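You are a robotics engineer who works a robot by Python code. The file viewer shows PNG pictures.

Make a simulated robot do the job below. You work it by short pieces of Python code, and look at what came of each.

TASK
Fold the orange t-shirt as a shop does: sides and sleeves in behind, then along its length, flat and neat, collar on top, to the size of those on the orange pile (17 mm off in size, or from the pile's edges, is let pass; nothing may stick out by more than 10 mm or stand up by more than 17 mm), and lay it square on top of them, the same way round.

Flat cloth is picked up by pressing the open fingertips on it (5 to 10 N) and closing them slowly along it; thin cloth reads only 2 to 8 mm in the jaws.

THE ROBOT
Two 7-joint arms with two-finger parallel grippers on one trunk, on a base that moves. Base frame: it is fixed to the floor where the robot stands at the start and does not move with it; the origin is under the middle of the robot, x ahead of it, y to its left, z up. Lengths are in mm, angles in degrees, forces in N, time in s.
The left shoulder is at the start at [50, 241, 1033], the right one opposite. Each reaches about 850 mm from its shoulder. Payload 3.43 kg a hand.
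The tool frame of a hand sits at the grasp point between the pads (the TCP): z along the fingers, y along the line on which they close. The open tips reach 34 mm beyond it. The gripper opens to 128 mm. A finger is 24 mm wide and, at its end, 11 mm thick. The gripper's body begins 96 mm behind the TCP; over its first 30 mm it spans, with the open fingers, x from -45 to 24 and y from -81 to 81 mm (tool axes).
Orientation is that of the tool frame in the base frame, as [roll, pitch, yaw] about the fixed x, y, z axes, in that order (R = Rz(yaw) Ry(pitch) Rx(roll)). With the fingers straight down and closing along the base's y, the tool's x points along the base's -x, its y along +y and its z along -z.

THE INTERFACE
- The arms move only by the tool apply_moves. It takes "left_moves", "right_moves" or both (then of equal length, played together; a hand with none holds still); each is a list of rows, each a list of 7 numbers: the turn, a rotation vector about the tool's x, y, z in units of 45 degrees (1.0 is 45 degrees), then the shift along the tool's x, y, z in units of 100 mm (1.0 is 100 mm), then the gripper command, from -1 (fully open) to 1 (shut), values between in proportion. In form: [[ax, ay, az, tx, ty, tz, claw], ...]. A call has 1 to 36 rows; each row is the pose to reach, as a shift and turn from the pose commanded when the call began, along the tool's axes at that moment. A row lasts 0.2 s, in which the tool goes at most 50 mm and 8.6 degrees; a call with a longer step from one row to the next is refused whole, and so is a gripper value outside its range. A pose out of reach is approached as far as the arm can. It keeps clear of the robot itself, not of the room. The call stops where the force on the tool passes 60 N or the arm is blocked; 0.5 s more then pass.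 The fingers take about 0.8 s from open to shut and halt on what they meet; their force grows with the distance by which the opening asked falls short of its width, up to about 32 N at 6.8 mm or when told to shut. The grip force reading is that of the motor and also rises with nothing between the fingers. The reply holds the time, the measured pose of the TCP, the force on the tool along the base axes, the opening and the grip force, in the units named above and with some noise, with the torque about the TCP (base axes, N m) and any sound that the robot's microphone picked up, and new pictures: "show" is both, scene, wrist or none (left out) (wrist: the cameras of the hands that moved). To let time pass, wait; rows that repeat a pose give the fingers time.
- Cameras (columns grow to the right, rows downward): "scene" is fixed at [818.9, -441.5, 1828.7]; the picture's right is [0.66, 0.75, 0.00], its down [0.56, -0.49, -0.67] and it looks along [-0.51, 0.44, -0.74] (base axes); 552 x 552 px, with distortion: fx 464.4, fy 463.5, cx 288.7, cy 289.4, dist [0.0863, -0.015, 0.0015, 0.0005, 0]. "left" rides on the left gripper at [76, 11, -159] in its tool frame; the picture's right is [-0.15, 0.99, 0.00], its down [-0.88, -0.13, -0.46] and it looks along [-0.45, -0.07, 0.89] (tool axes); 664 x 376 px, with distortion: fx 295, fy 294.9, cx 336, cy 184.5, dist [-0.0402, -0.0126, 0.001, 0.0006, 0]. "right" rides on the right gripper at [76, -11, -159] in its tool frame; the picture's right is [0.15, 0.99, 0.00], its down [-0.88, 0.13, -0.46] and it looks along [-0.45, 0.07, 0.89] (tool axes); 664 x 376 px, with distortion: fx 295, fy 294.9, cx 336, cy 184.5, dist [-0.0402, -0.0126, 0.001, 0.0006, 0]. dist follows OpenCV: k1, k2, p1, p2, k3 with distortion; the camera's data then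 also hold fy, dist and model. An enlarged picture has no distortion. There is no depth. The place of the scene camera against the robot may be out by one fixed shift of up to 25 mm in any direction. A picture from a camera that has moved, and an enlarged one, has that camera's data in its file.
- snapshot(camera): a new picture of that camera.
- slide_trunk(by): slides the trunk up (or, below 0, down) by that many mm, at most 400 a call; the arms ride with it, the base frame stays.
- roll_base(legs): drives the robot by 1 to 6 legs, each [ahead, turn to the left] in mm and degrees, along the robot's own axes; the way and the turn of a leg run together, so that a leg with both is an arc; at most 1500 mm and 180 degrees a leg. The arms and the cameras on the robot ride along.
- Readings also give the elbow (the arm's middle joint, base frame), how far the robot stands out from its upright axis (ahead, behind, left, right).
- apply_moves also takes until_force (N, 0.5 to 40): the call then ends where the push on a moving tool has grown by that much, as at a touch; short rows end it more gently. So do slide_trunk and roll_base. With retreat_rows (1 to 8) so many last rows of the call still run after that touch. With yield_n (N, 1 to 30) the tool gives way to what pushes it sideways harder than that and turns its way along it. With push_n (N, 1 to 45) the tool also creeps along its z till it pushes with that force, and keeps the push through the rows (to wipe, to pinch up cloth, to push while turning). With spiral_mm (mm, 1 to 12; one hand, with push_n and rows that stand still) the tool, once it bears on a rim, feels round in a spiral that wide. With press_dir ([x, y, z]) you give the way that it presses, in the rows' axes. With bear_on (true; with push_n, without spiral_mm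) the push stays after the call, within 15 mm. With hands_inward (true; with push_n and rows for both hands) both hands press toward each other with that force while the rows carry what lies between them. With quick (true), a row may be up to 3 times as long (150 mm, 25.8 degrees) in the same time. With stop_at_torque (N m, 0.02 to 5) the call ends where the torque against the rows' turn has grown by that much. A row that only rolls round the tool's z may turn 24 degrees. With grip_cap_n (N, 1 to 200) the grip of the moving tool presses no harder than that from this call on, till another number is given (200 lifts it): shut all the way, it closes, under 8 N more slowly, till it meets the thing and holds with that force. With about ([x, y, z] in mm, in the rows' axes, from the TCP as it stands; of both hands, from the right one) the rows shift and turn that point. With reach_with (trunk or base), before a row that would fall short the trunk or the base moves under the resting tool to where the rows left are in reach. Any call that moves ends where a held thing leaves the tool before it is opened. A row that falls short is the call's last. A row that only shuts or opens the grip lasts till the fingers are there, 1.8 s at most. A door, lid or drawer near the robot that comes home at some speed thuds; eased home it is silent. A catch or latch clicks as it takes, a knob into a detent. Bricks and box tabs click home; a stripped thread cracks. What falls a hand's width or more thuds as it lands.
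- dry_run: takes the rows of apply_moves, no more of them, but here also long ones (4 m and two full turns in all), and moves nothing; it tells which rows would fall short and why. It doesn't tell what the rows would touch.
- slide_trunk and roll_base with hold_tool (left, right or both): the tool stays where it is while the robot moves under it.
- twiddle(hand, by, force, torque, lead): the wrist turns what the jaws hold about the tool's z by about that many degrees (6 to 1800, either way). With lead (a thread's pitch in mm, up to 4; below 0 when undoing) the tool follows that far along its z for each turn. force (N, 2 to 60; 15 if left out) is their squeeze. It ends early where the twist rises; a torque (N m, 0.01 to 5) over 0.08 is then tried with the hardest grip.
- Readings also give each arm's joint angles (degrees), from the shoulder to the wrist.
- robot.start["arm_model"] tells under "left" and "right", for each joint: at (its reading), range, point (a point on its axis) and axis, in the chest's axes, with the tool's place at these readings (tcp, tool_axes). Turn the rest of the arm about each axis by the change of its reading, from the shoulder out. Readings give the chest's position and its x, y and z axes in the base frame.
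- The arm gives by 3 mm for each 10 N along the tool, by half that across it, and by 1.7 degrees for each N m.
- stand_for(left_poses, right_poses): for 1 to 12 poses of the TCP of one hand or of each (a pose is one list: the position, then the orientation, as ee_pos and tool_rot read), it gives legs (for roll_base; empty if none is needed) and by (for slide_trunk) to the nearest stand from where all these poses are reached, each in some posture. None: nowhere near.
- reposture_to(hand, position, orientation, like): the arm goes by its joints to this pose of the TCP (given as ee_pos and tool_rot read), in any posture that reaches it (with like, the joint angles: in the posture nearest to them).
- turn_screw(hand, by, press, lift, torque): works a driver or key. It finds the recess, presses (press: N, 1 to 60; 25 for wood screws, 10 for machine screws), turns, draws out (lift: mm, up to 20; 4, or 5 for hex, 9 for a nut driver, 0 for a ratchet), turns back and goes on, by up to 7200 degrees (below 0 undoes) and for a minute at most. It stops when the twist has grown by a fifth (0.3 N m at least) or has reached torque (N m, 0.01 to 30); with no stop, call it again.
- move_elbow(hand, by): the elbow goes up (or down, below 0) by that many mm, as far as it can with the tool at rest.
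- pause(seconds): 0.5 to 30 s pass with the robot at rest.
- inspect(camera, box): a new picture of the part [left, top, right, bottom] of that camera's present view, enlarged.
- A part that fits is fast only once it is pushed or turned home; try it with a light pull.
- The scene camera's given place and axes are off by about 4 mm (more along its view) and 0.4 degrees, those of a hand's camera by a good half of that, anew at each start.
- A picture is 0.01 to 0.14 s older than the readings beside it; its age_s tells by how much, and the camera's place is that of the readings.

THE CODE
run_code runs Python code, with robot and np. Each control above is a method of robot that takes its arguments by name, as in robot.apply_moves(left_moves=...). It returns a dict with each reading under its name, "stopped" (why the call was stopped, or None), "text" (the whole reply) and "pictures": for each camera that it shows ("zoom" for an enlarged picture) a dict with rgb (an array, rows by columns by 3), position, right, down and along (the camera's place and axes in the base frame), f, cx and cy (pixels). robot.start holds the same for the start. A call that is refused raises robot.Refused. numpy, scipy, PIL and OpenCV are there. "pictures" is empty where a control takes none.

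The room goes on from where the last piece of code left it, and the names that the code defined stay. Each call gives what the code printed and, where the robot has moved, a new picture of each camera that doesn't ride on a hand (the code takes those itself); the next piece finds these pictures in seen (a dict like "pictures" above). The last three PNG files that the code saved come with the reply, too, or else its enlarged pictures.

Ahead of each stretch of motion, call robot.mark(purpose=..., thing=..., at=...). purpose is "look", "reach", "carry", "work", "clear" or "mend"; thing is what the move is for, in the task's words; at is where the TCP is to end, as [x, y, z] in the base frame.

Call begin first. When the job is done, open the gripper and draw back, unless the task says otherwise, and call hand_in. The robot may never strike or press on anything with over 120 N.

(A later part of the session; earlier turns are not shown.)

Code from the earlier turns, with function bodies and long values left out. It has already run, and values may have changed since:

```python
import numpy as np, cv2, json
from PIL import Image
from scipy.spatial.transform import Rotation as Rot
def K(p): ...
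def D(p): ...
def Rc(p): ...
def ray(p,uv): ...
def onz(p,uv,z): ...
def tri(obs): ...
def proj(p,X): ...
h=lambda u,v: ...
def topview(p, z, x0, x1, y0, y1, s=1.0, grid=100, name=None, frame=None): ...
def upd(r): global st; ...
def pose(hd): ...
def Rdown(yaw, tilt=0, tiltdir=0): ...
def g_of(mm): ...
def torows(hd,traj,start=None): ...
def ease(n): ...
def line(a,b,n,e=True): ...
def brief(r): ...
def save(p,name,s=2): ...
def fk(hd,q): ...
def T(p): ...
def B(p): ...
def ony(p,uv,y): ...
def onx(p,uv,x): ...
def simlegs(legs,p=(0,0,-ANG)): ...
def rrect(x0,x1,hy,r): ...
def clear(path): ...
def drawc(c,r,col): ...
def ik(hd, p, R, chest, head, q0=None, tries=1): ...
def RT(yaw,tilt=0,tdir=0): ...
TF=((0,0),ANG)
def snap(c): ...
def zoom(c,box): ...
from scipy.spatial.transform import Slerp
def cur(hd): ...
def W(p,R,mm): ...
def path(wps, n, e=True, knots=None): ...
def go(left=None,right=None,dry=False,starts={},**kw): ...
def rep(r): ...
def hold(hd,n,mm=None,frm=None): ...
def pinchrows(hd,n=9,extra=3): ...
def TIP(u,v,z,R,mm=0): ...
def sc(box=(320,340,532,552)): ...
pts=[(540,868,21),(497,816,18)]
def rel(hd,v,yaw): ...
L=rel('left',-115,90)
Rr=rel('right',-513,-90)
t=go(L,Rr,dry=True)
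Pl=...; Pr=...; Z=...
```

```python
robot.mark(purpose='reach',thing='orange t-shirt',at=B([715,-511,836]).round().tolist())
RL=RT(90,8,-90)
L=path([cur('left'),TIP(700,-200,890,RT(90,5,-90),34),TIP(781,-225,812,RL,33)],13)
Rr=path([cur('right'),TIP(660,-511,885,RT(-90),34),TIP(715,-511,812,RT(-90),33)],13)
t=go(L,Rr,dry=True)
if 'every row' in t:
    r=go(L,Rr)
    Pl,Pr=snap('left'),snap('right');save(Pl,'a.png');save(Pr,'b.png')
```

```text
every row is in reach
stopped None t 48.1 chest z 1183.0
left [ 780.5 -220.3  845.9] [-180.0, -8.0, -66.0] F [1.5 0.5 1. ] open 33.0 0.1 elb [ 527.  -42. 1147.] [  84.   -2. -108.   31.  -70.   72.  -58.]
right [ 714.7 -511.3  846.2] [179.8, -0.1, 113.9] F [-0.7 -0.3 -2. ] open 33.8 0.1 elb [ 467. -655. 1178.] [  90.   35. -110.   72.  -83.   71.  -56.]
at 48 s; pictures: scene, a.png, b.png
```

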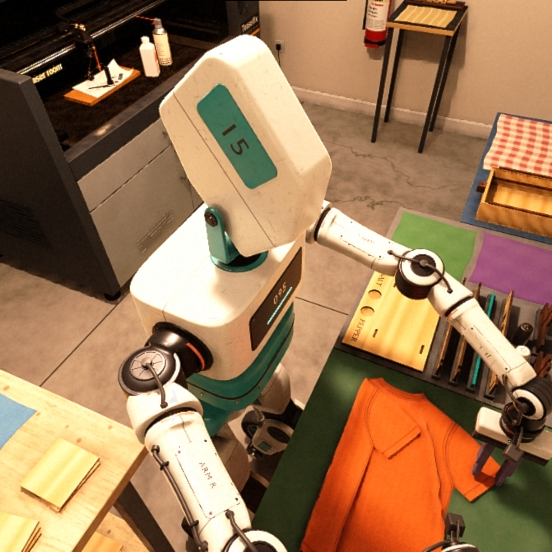

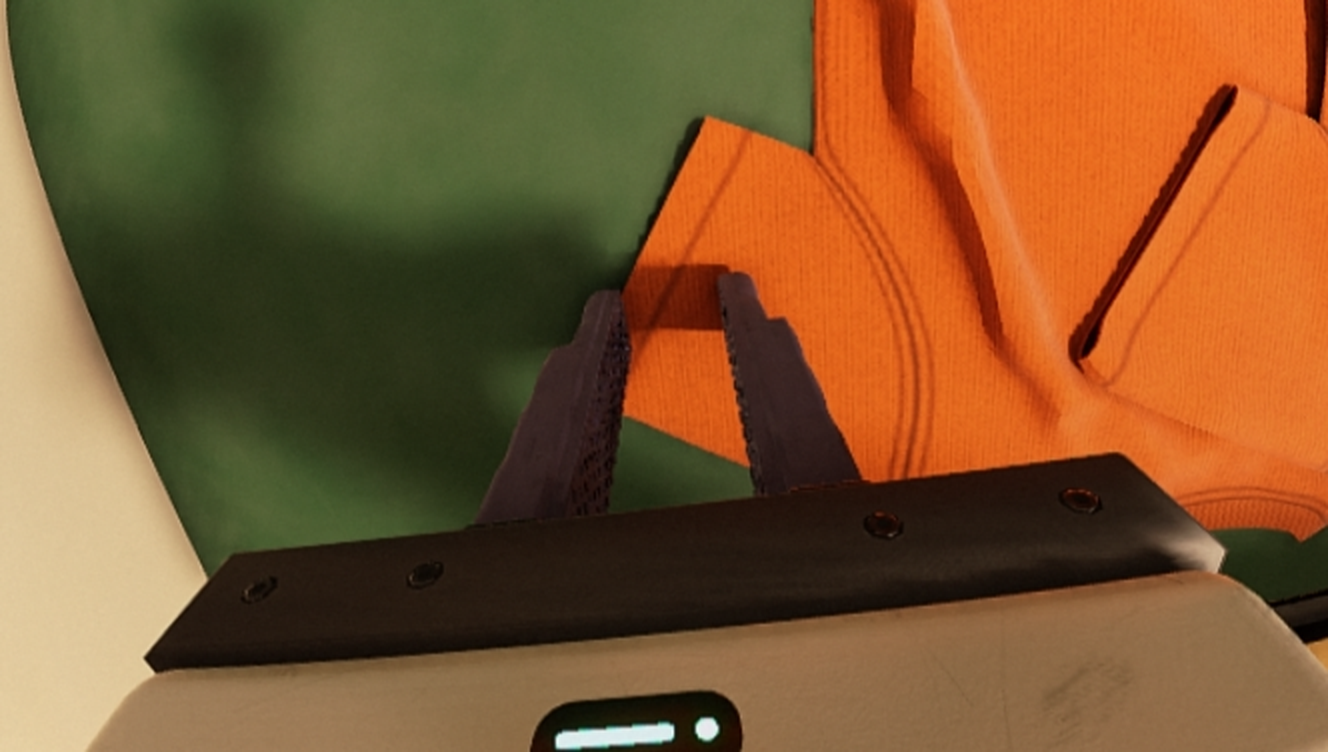

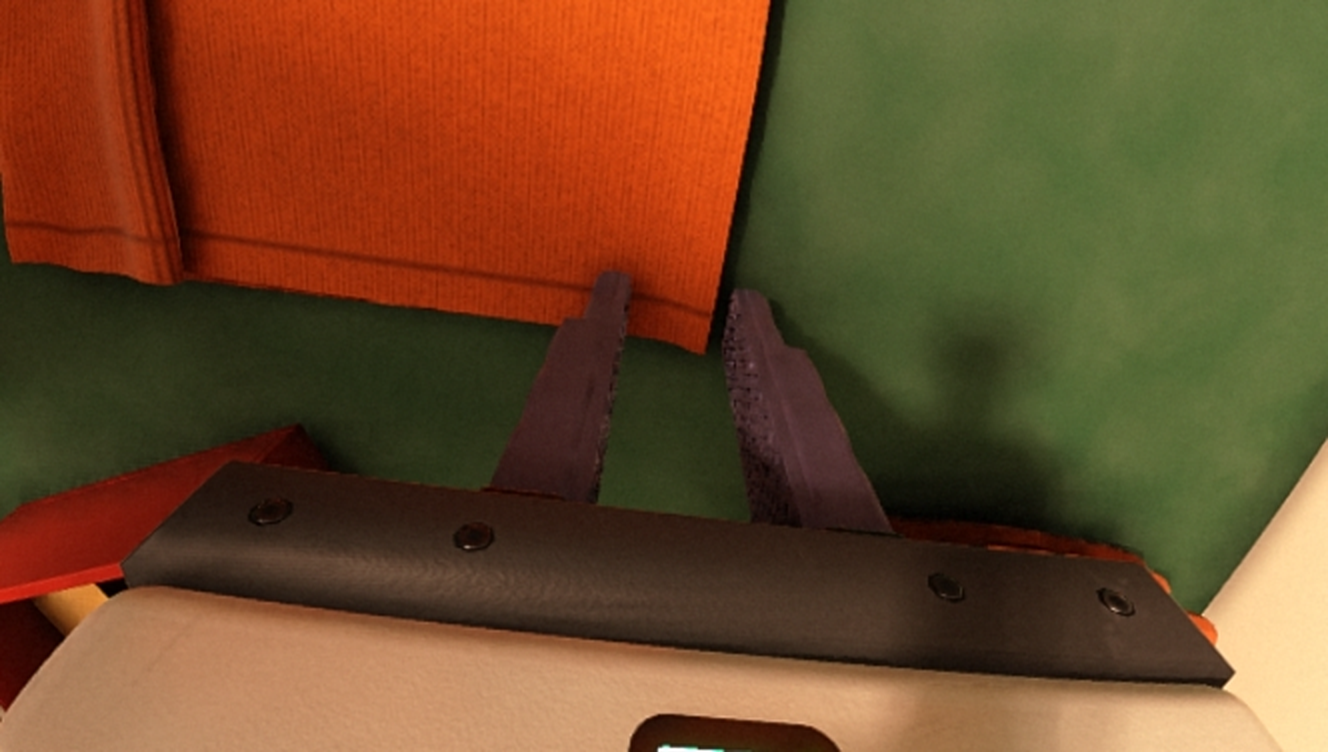

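```python
for z in (802,808): print(z,'R',[T(onz(Pr,h(*x),z))[:2] for x in[(706,353),(768,2),(183,283),(12,262)]],'L',[T(onz(Pl,h(*x),z))[:2] for x in[(708,116),(625,285),(815,155),(1302,542)]])
Z=sc((290,360,482,552))
topview(Z,805,430,860,-540,-50,2.2,grid=50,name='a.png',frame=TF)
save(zoom('right',[230,60,450,220]),'b.png',2);save(zoom('left',[280,0,600,240]),'c.png',2)
```

```text
802 R [array([ 730.5, -528.3]), array([ 729.3, -410.9]), array([ 532.6, -527. ]), array([ 458.5, -526.9])] L [array([ 759.2, -288.5]), array([ 796.4, -236.1]), array([ 724.8, -271. ]), array([512.6, -79.4])]
808 R [array([ 729.7, -525.5]), array([ 728.6, -411.6]), array([ 537.6, -524.3]), array([ 465.7, -524.1])] L [array([ 759.4, -288.1]), array([ 795.6, -237.2]), array([ 726.1, -271.1]), array([519.9, -84.9])]
at 48 s; pictures: a.png, b.png, c.png
```

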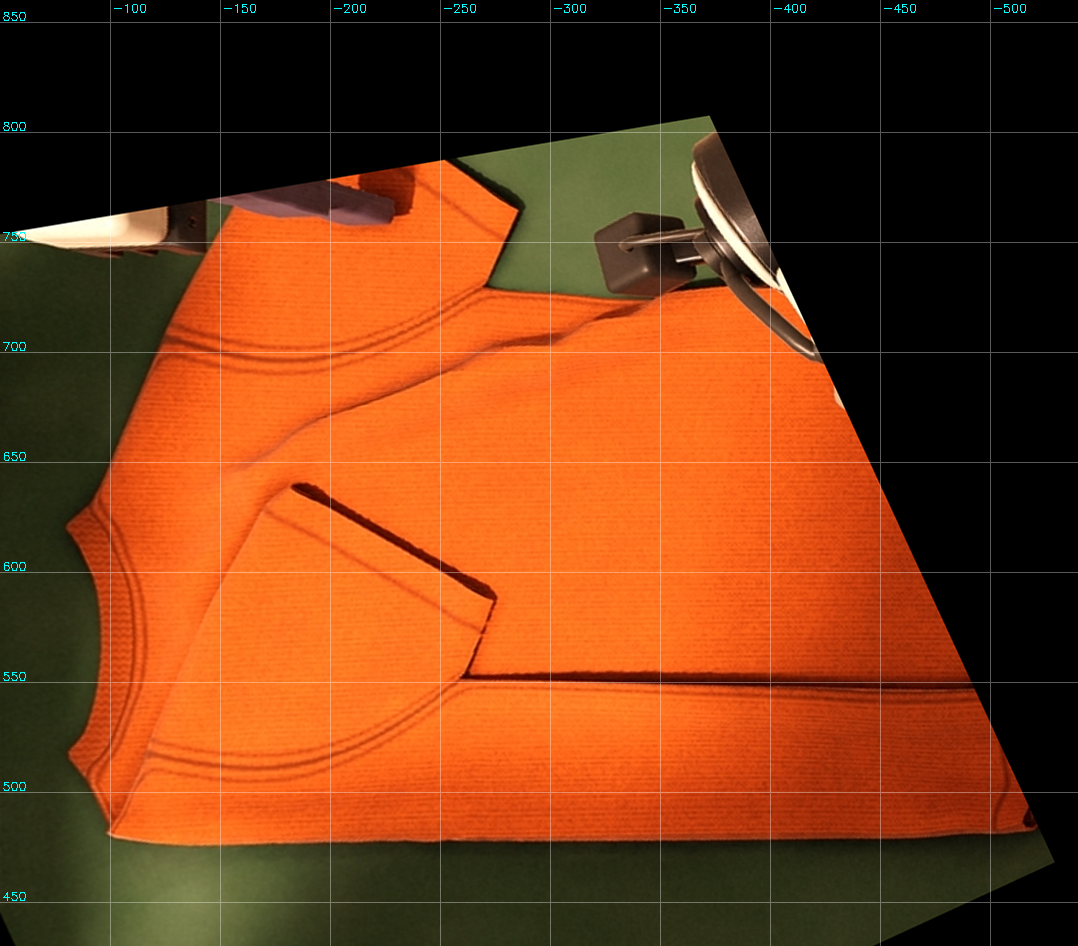

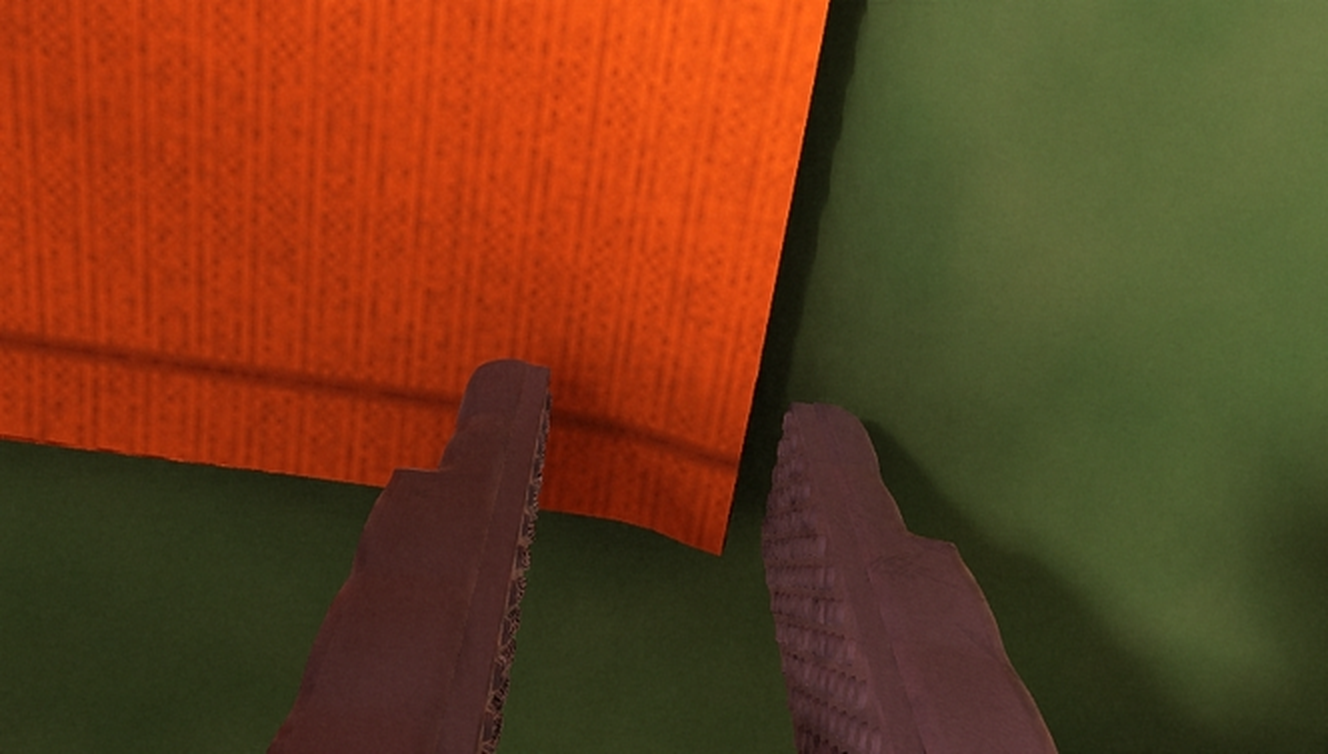

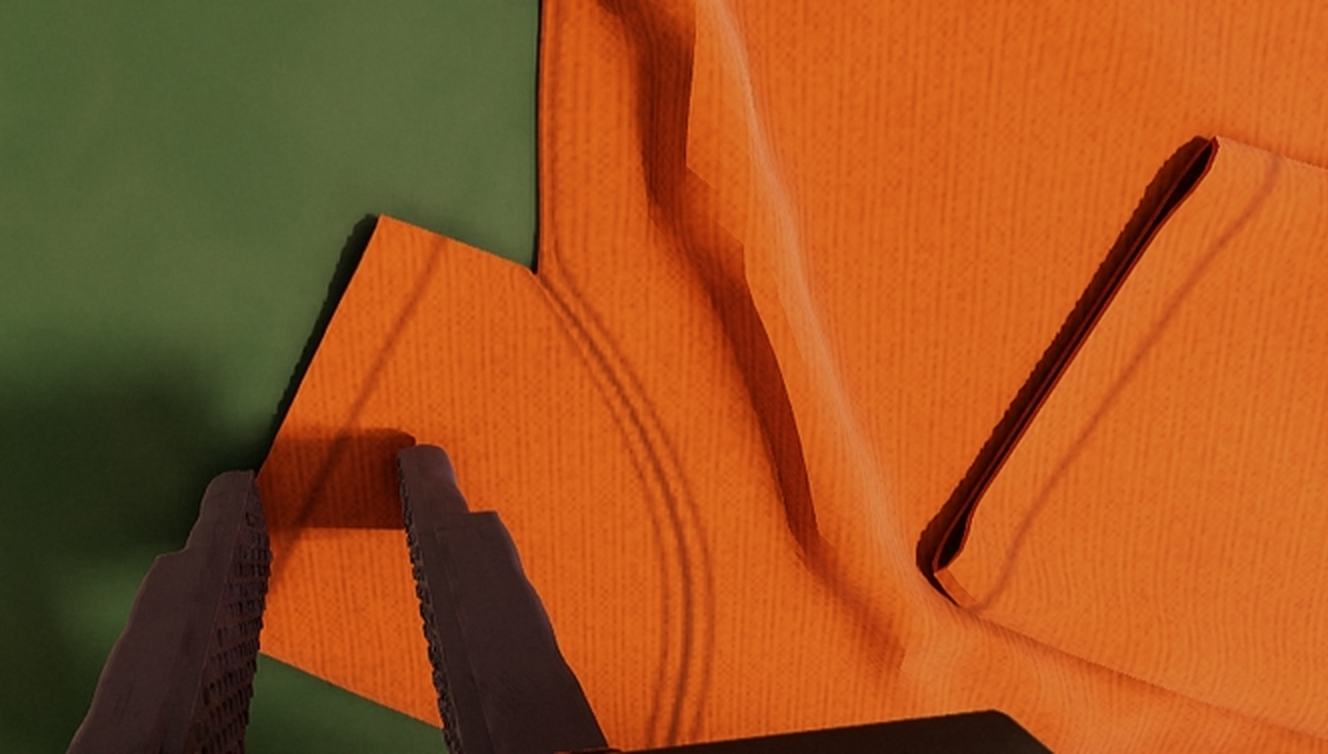

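```python
robot.mark(purpose='work',thing='orange t-shirt',at=B([702,-511,836]).round().tolist())
L=line(cur('left'),TIP(780,-225,804,RL,33),2,e=False);Rr=line(cur('right'),TIP(717,-511,803,RT(-90),34),2,e=False)
L+=[L[-1]]*5;Rr+=[Rr[-1]]*5
r=go(L,Rr,push_n=7)
def pinch(hd,shift,n=6,extra=3):
    p,R,g=cur(hd); s=B([*shift,0])
    return [(p+s*min(1,(i+1)/n),R,min(1,g+(1-g)*(i+1)/n)) for i in range(n+extra)]
r=go(pinch('left',(-4,0)),pinch('right',(-14,0)),push_n=7)
save(zoom('left',[200,40,520,260]),'a.png',2);save(zoom('right',[200,40,480,240]),'b.png',2);Z=sc((320,340,532,552));save(Z,'c.png',2)
```

```text
stopped None t 49.8 chest z 1183.0
left [ 780.7 -220.3  837.1] [-179.8, -7.9, -65.9] F [0.1 1.8 9. ] open 33.0 0.1 elb [ 525.  -46. 1141.] [  83.   -3. -108.   29.  -70.   71.  -59.]
right [ 717.3 -510.8  836.3] [-179.6, 0.2, 114.4] F [-0.6 -1.4  4.5] open 34.0 0.6 elb [ 472. -647. 1171.] [  89.   33. -110.   69.  -83.   71.  -57.]
stopped None t 51.8 chest z 1183.0
left [ 777.8 -220.4  837.2] [-179.5, -7.8, -65.9] F [ 4.4 -1.1  6.7] open 1.9 31.4 elb [ 526.  -38. 1144.] [  84.   -1. -109.   33.  -71.   70.  -57.]
right [ 705.  -510.6  836.5] [179.6, 0.1, 114.4] F [2.7 0.8 6.8] open 2.8 31.7 elb [ 464. -660. 1174.] [  90.   36. -111.   74.  -85.   70.  -54.]
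at 52 s; pictures: scene, a.png, b.png, c.png
```

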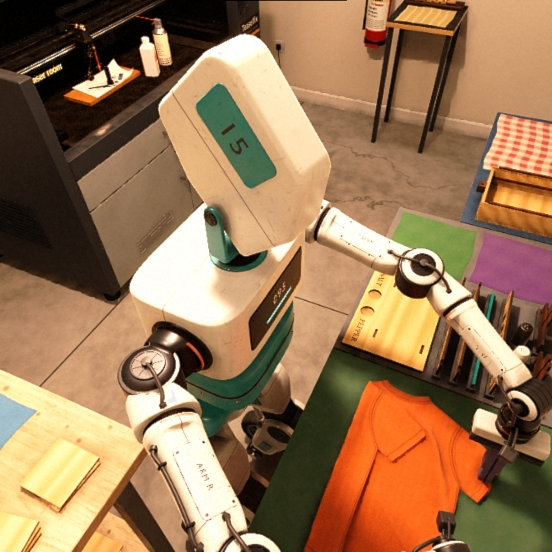

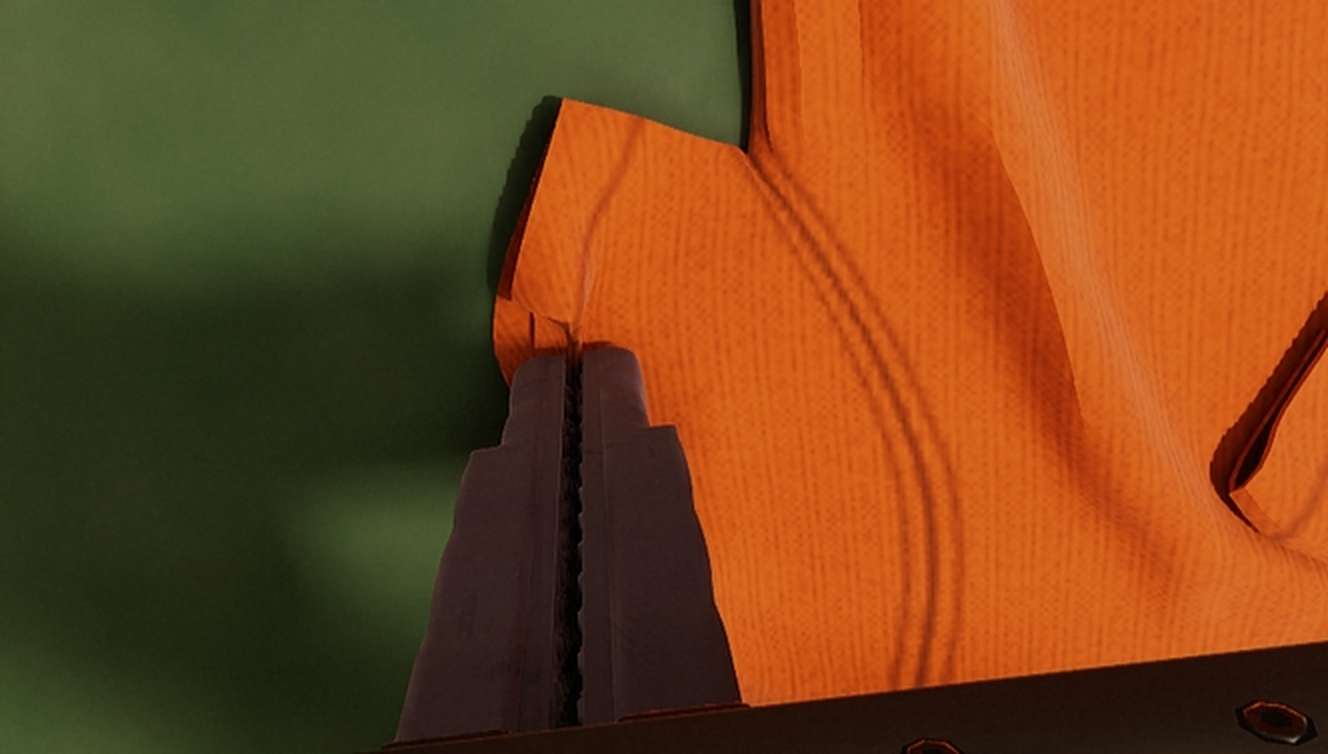

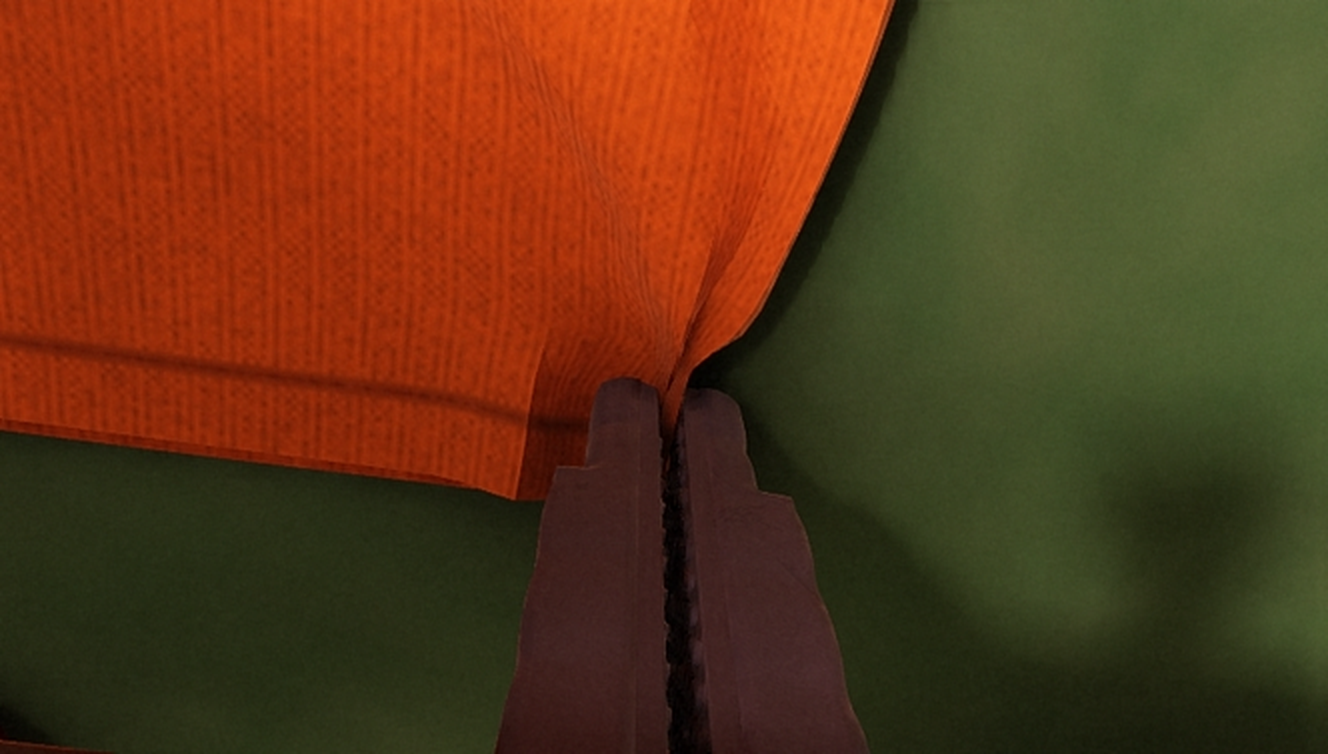

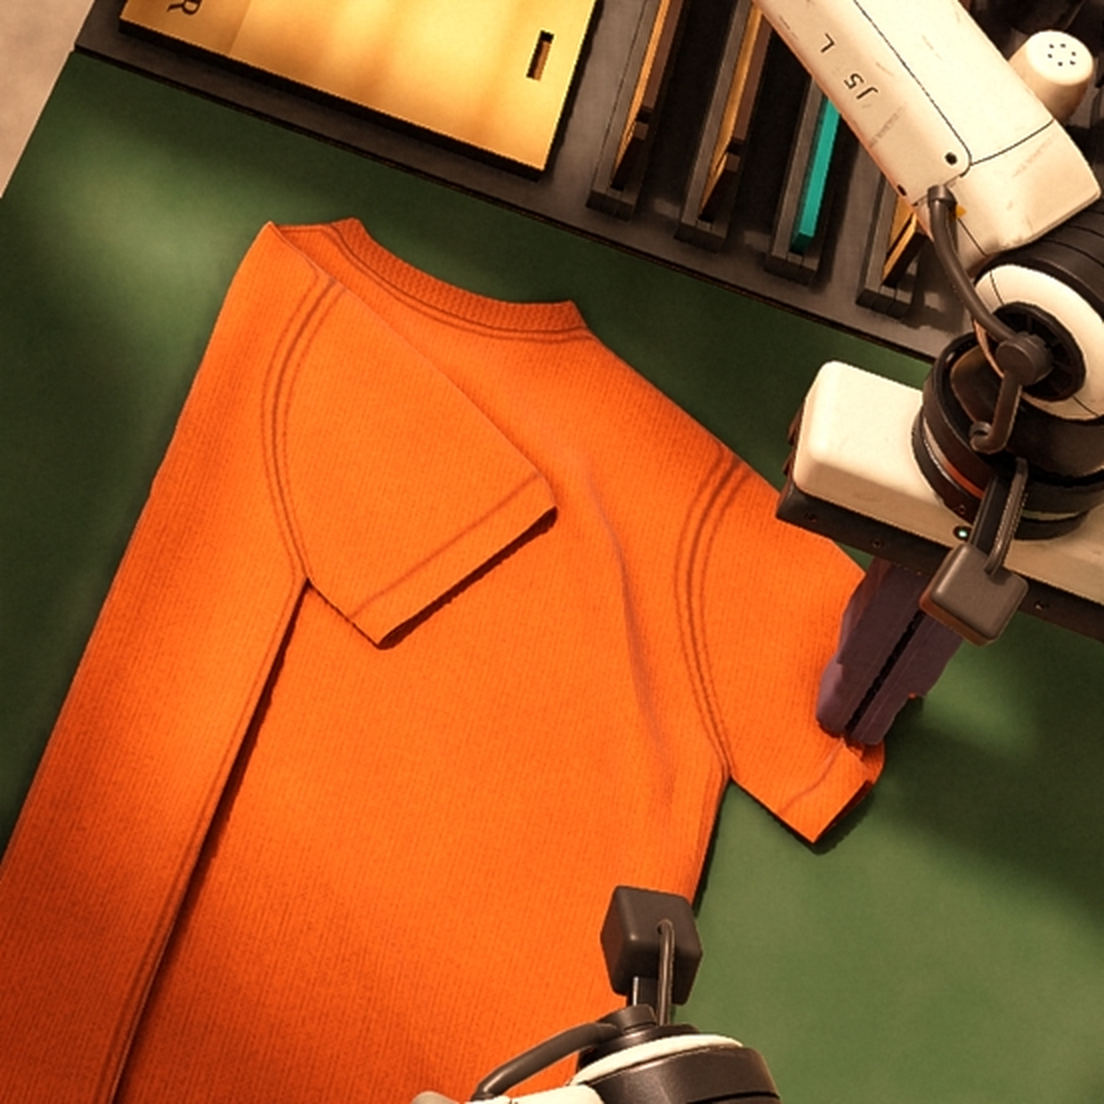

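```python
Z=sc((295,360,487,552));Z2=sc((340,360,532,552))
a=topview(Z,805,430,860,-540,-50,2.2,grid=50,frame=TF);b=topview(Z2,805,430,860,-540,-50,2.2,grid=50,frame=TF)
m=a.max(2)<110;a[m]=b[m];Image.fromarray(a).save('a.png')
topview(snap('right'),805,430,860,-560,-380,2.2,grid=50,frame=TF,name='b.png');
```

```text
at 52 s; pictures: a.png, b.png
```

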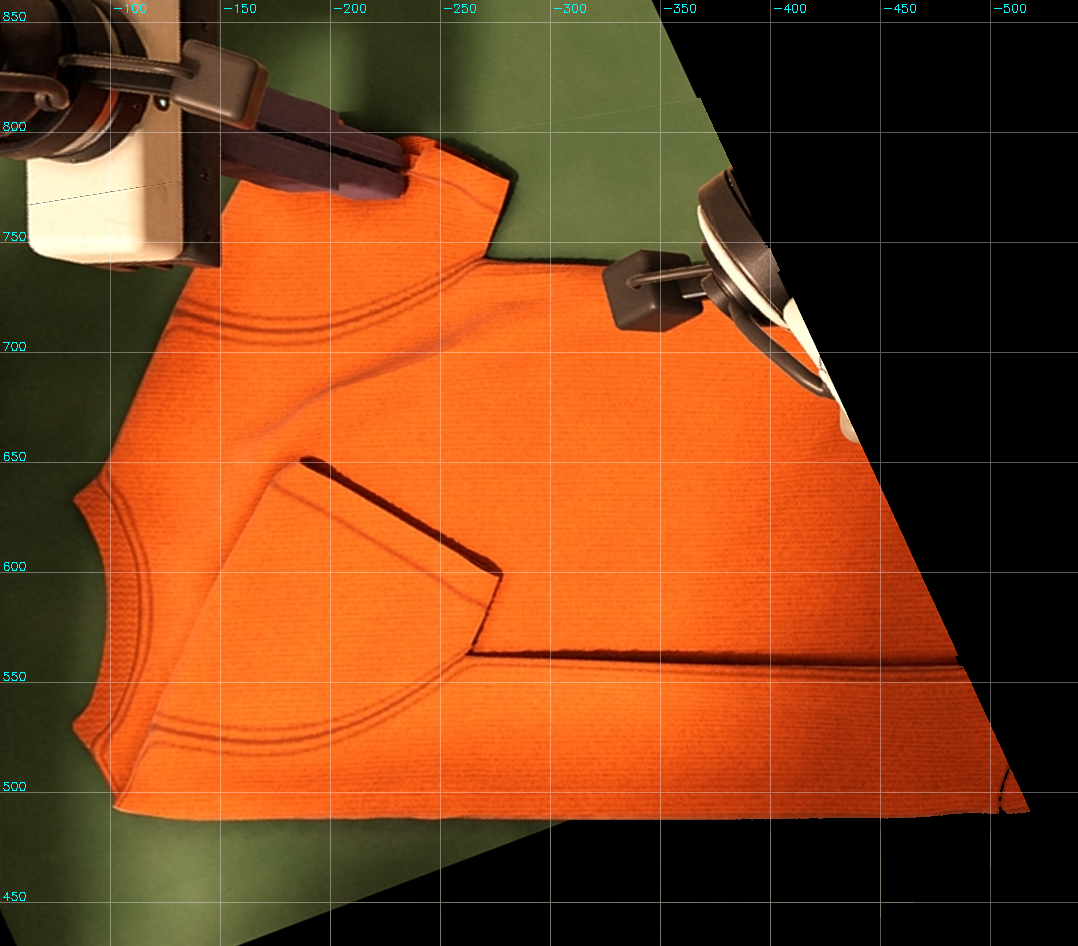

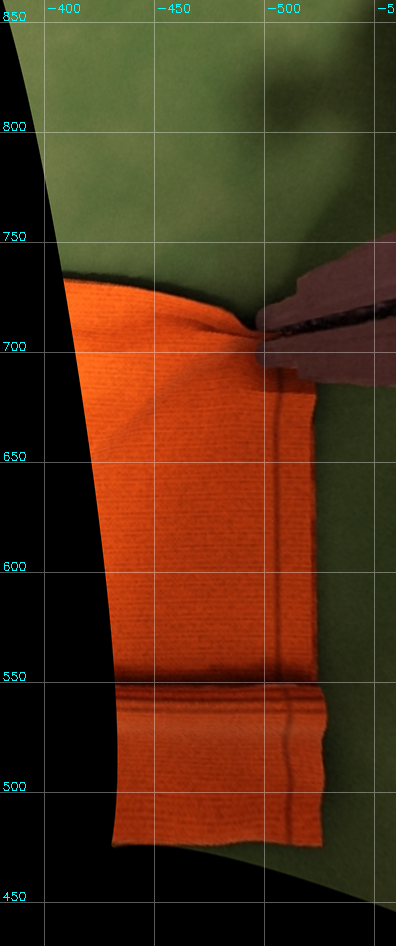

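```python
def tipof(hd):
    p,R=pose(hd); return T(p+R.apply([0,0,34]))
def arc(hd,end,H,Rend,n):
    a=tipof(hd);R0=pose(hd)[1];end=np.array(end,float);out=[]
    sl=Slerp([0,1],Rot.concatenate([R0,Rend]))
    for t in ease(n):
        th=np.pi*t; s=0.5*(0.75*(1-np.cos(th))+0.5*t)
        p=a+(end-a)*s; p[2]+=H*np.sin(th)
        out.append(TIP(*p,sl(t),0))
    return out
robot.mark(purpose='work',thing='orange t-shirt',at=B([622,-511,848]).round().tolist())
L=arc('left',(564,-222,825),88,RT(90,25),22);Rr=arc('right',(636,-512,818),28,RT(-90,25),22)
t=go(L,Rr,dry=True)
if 'every row' in t:
    r=go(L,Rr)
    Pl,Pr=snap('left'),snap('right');save(Pl,'a.png');save(Pr,'b.png');Z=sc((300,340,512,552));save(Z,'c.png',2)
```

```text
every row is in reach
stopped None t 56.7 chest z 1183.3
left [ 548.4 -222.4  853.9] [-155.3, 0.0, -66.1] F [-0.2  1.8  2.4] open 1.9 31.9 elb [ 524.    9. 1247.] [ 104.    7. -126.  121. -120.   66.   35.]
right [ 619.8 -511.8  845.2] [155.7, 0.0, 114.1] F [ 1.3 -1.2  0.9] open 2.8 32.0 elb [ 376. -747. 1178.] [  91.   59. -117.  120. -128.   58.  -16.]
at 58 s; pictures: scene, a.png, b.png, c.png
```

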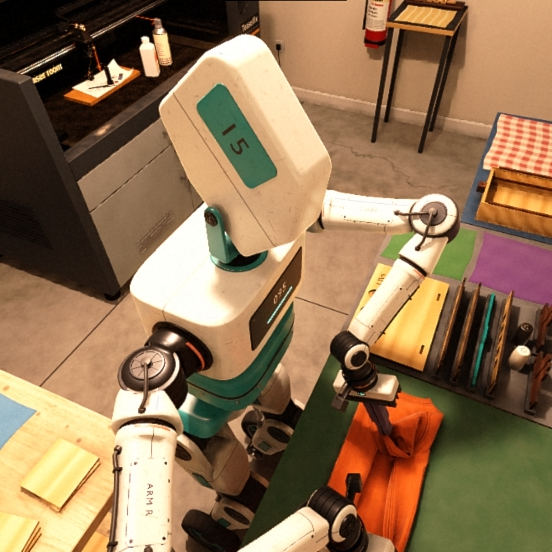

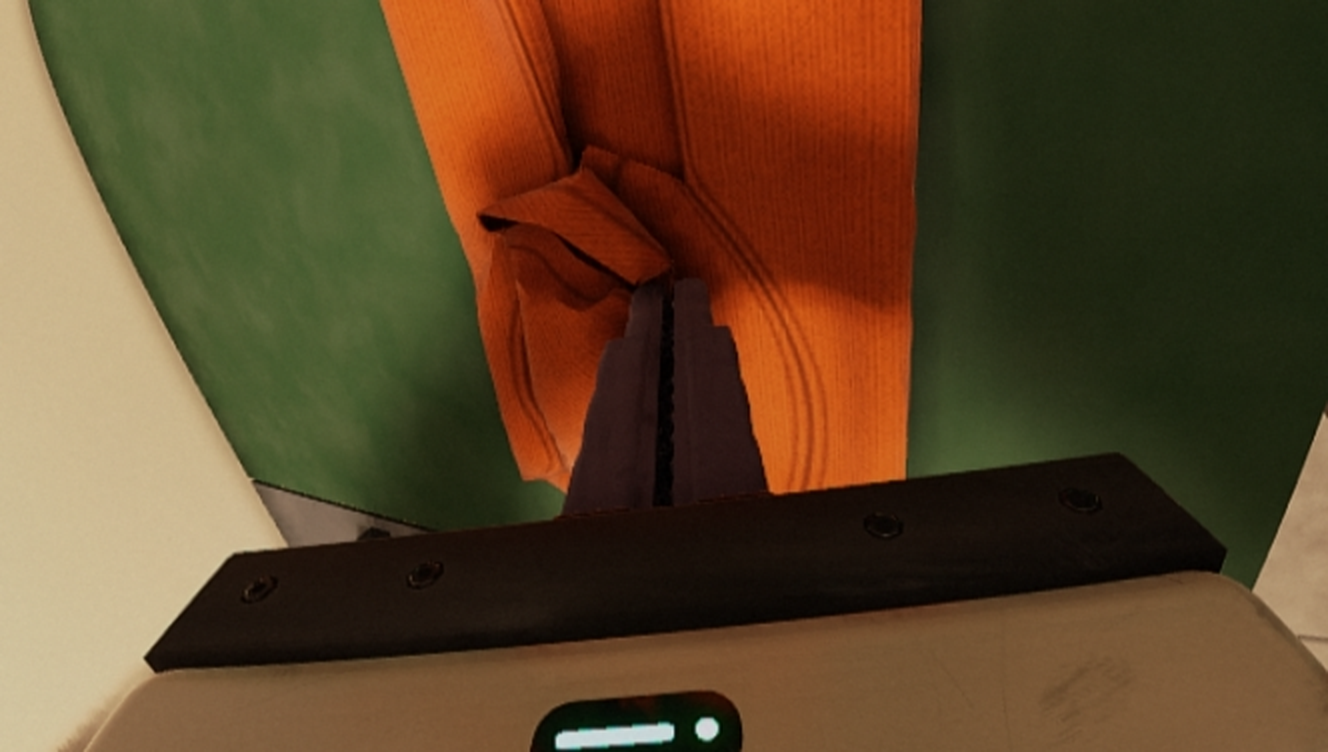

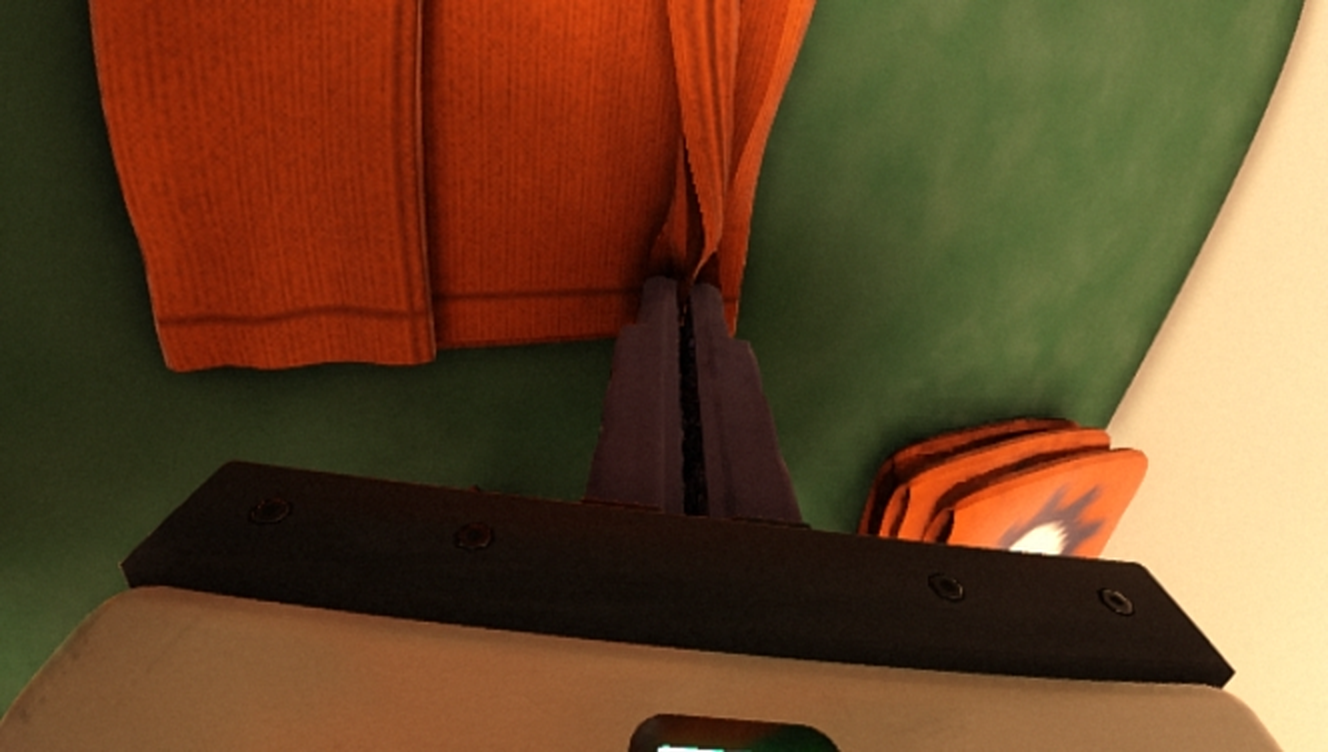

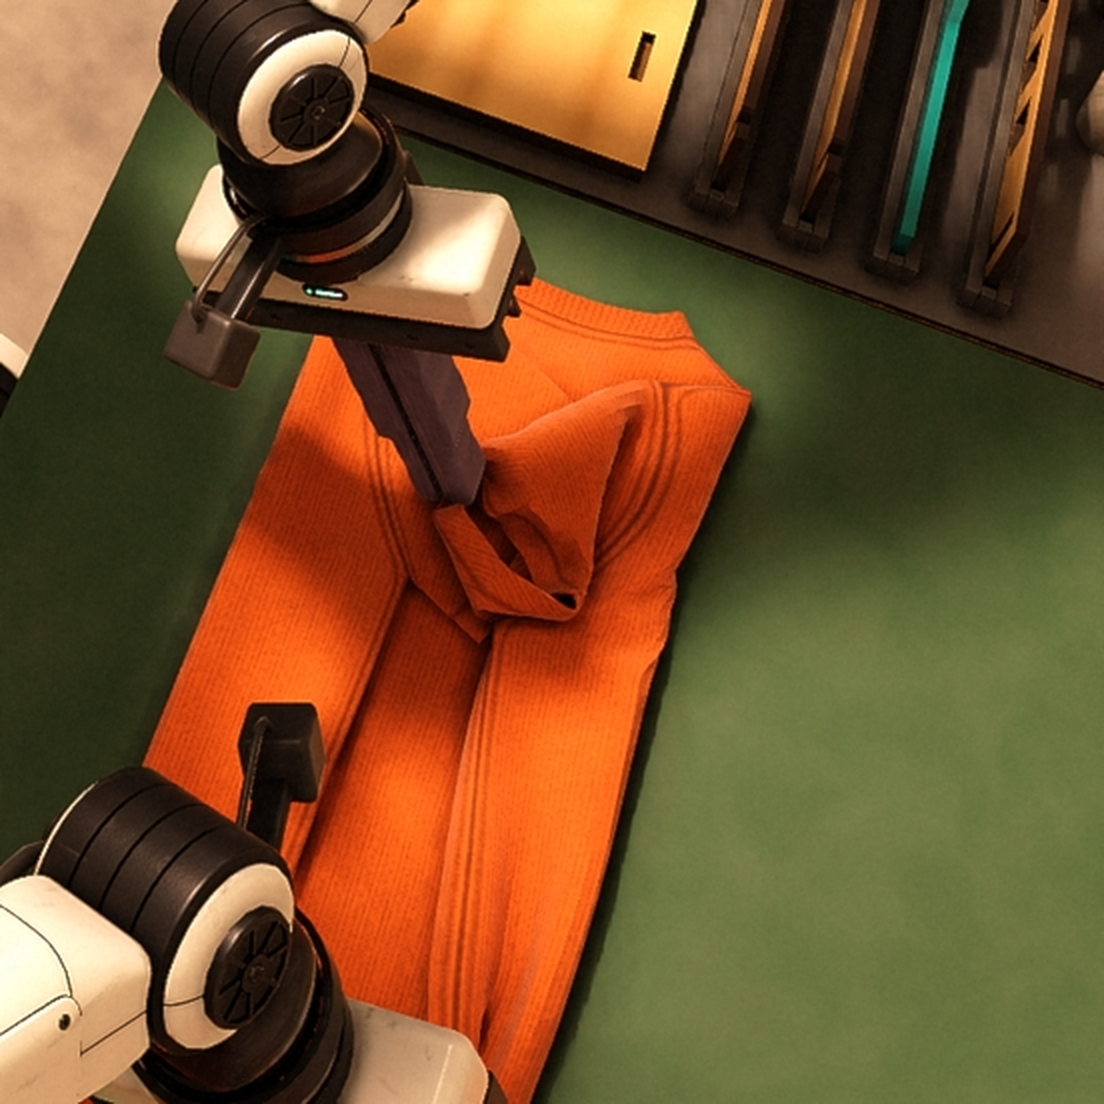

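```python
def stop(z=810,s=2.2,u0=430,u1=760,v0=-540,v1=-50,name='a.png',grid=50):
    outs=[]
    for box in((290,360,482,552),(340,360,532,552)):
        Zs=dict(zoom('scene',box));Zs['position']=np.array(Zs['position'])+B([-4,-9,0])
        outs.append(topview(Zs,z,u0,u1,v0,v1,s,grid=0,frame=TF))
    a,b=outs;m=cv2.dilate((a.max(2)==0).astype(np.uint8),np.ones((7,7)))>0;a[m]=b[m]
    if grid:
        ov=a.copy()
        for gx in np.arange(np.ceil(u0/grid)*grid,u1,grid):
            r_=int(round((u1-gx)*s));cv2.line(ov,(0,r_),(a.shape[1],r_),(255,255,255),1);cv2.putText(a,str(int(gx)),(2,r_-2),0,.45,(0,255,255),1);cv2.putText(ov,str(int(gx)),(2,r_-2),0,.45,(0,255,255),1)
        for gy in np.arange(np.ceil(v0/grid)*grid,v1,grid):
            c_=int(round((v1-gy)*s));cv2.line(ov,(c_,0),(c_,a.shape[0]),(255,255,255),1);cv2.putText(a,str(int(gy)),(c_+2,12),0,.45,(0,255,255),1);cv2.putText(ov,str(int(gy)),(c_+2,12),0,.45,(0,255,255),1)
        a=cv2.addWeighted(ov,.3,a,.7,0)
    Image.fromarray(a).save(name)
stop(s=2.6)
save(zoom('scene',[370,405,450,485]),'b.png',2)
topview(Pr,808,430,760,-560,-330,2.6,grid=50,frame=TF,name='c.png');
```

```text
at 58 s; pictures: a.png, b.png, c.png
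```

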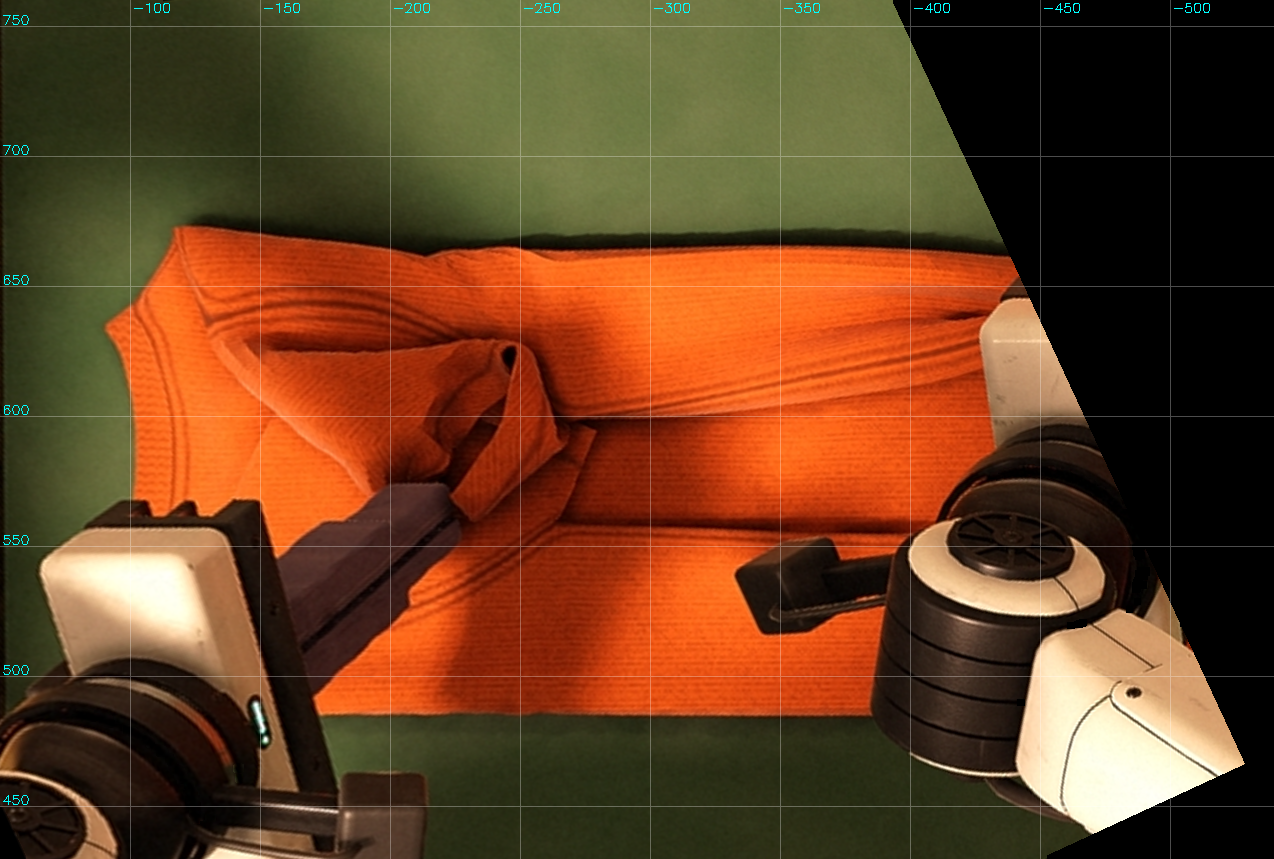

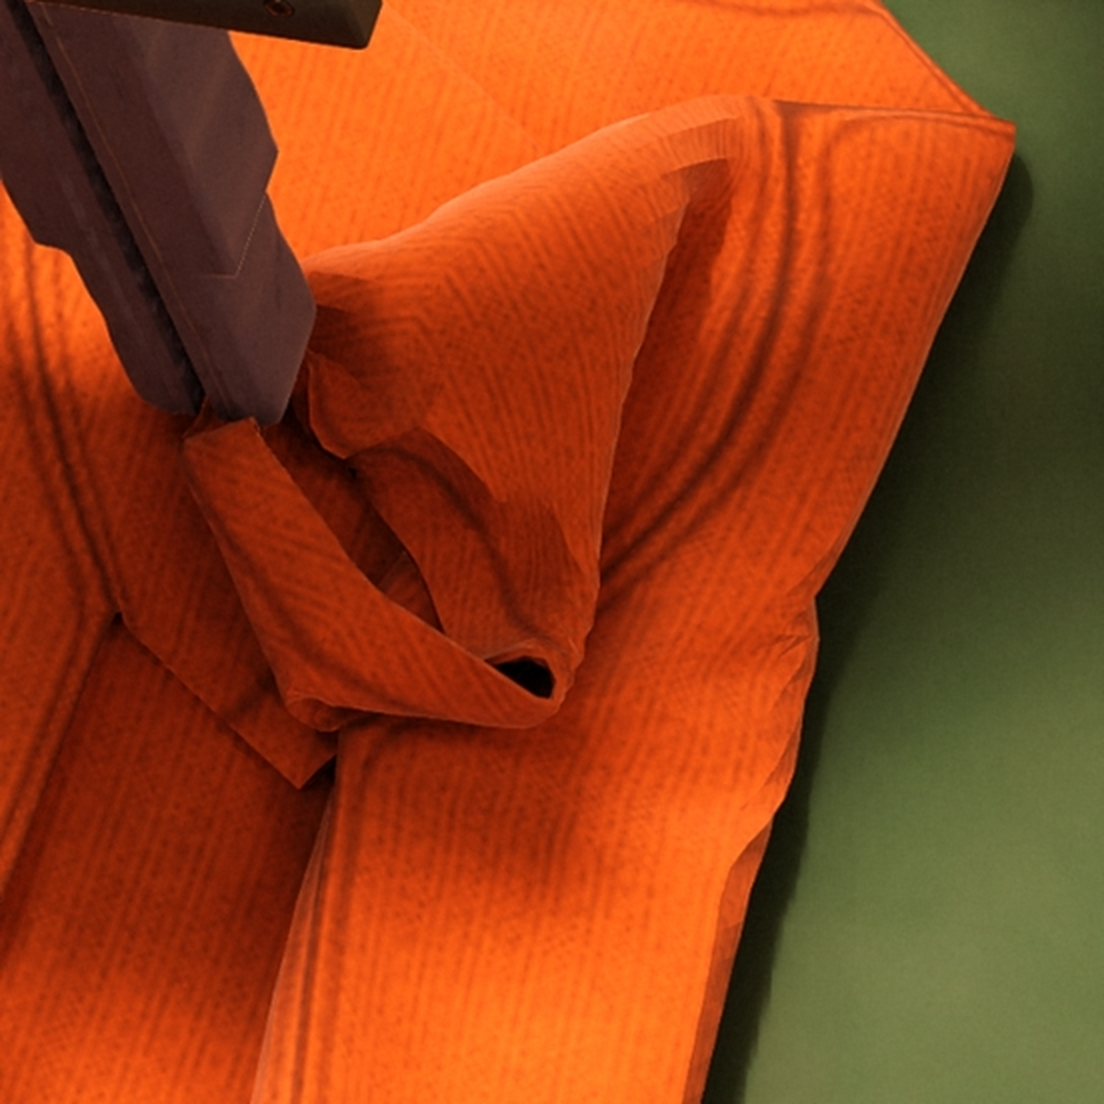

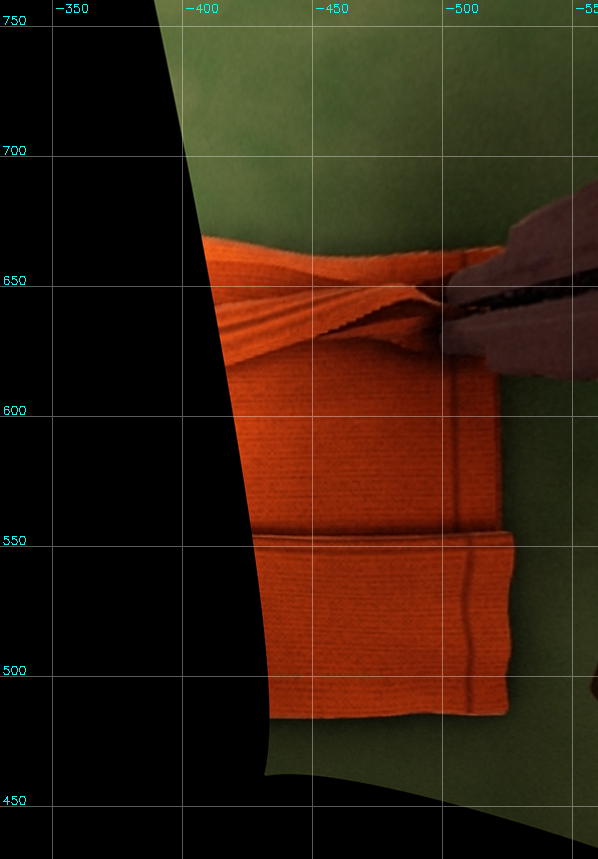

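```python
robot.mark(purpose='clear',thing='orange t-shirt',at=B([610,-512,930]).round().tolist())
a=line(cur('left'),TIP(552,-222,828,RT(90,18),30),4,e=False);a+=[a[-1]]
L=a+path([a[-1],TIP(535,-222,850,RT(90,10),34),TIP(535,-205,920,RT(90,0),34)],8)
a=line(cur('right'),TIP(622,-512,820,RT(-90,18),26),4,e=False);a+=[a[-1]]
Rr=a+path([a[-1],TIP(596,-512,830,RT(-90,10),30),TIP(590,-512,920,RT(-90,0),34)],8)
t=go(L,Rr,dry=True)
if 'every row' in t:
    r=go(L,Rr)
    Pl,Pr=snap('left'),snap('right');stop(s=2.6);save(zoom('left',[180,0,480,200]),'b.png');save(Pr,'c.png')
```

```text
every row is in reach
stopped None t 61.0 chest z 1183.1
left [ 534.9 -204.9  954.8] [179.6, -0.2, -65.6] F [2.1 0.4 1.5] open 33.8 0.2 elb [ 502.   79. 1286.] [ 112.   20. -111.  112.  -75.   70.   -3.]
right [ 590.3 -512.1  954. ] [179.8, -0.1, 114.1] F [-0.4 -0.  -2.6] open 33.7 0.0 elb [ 389. -733. 1232.] [ 107.   55. -109.  110.  -83.   81.  -38.]
at 61 s; pictures: scene, a.png, b.png, c.png
```

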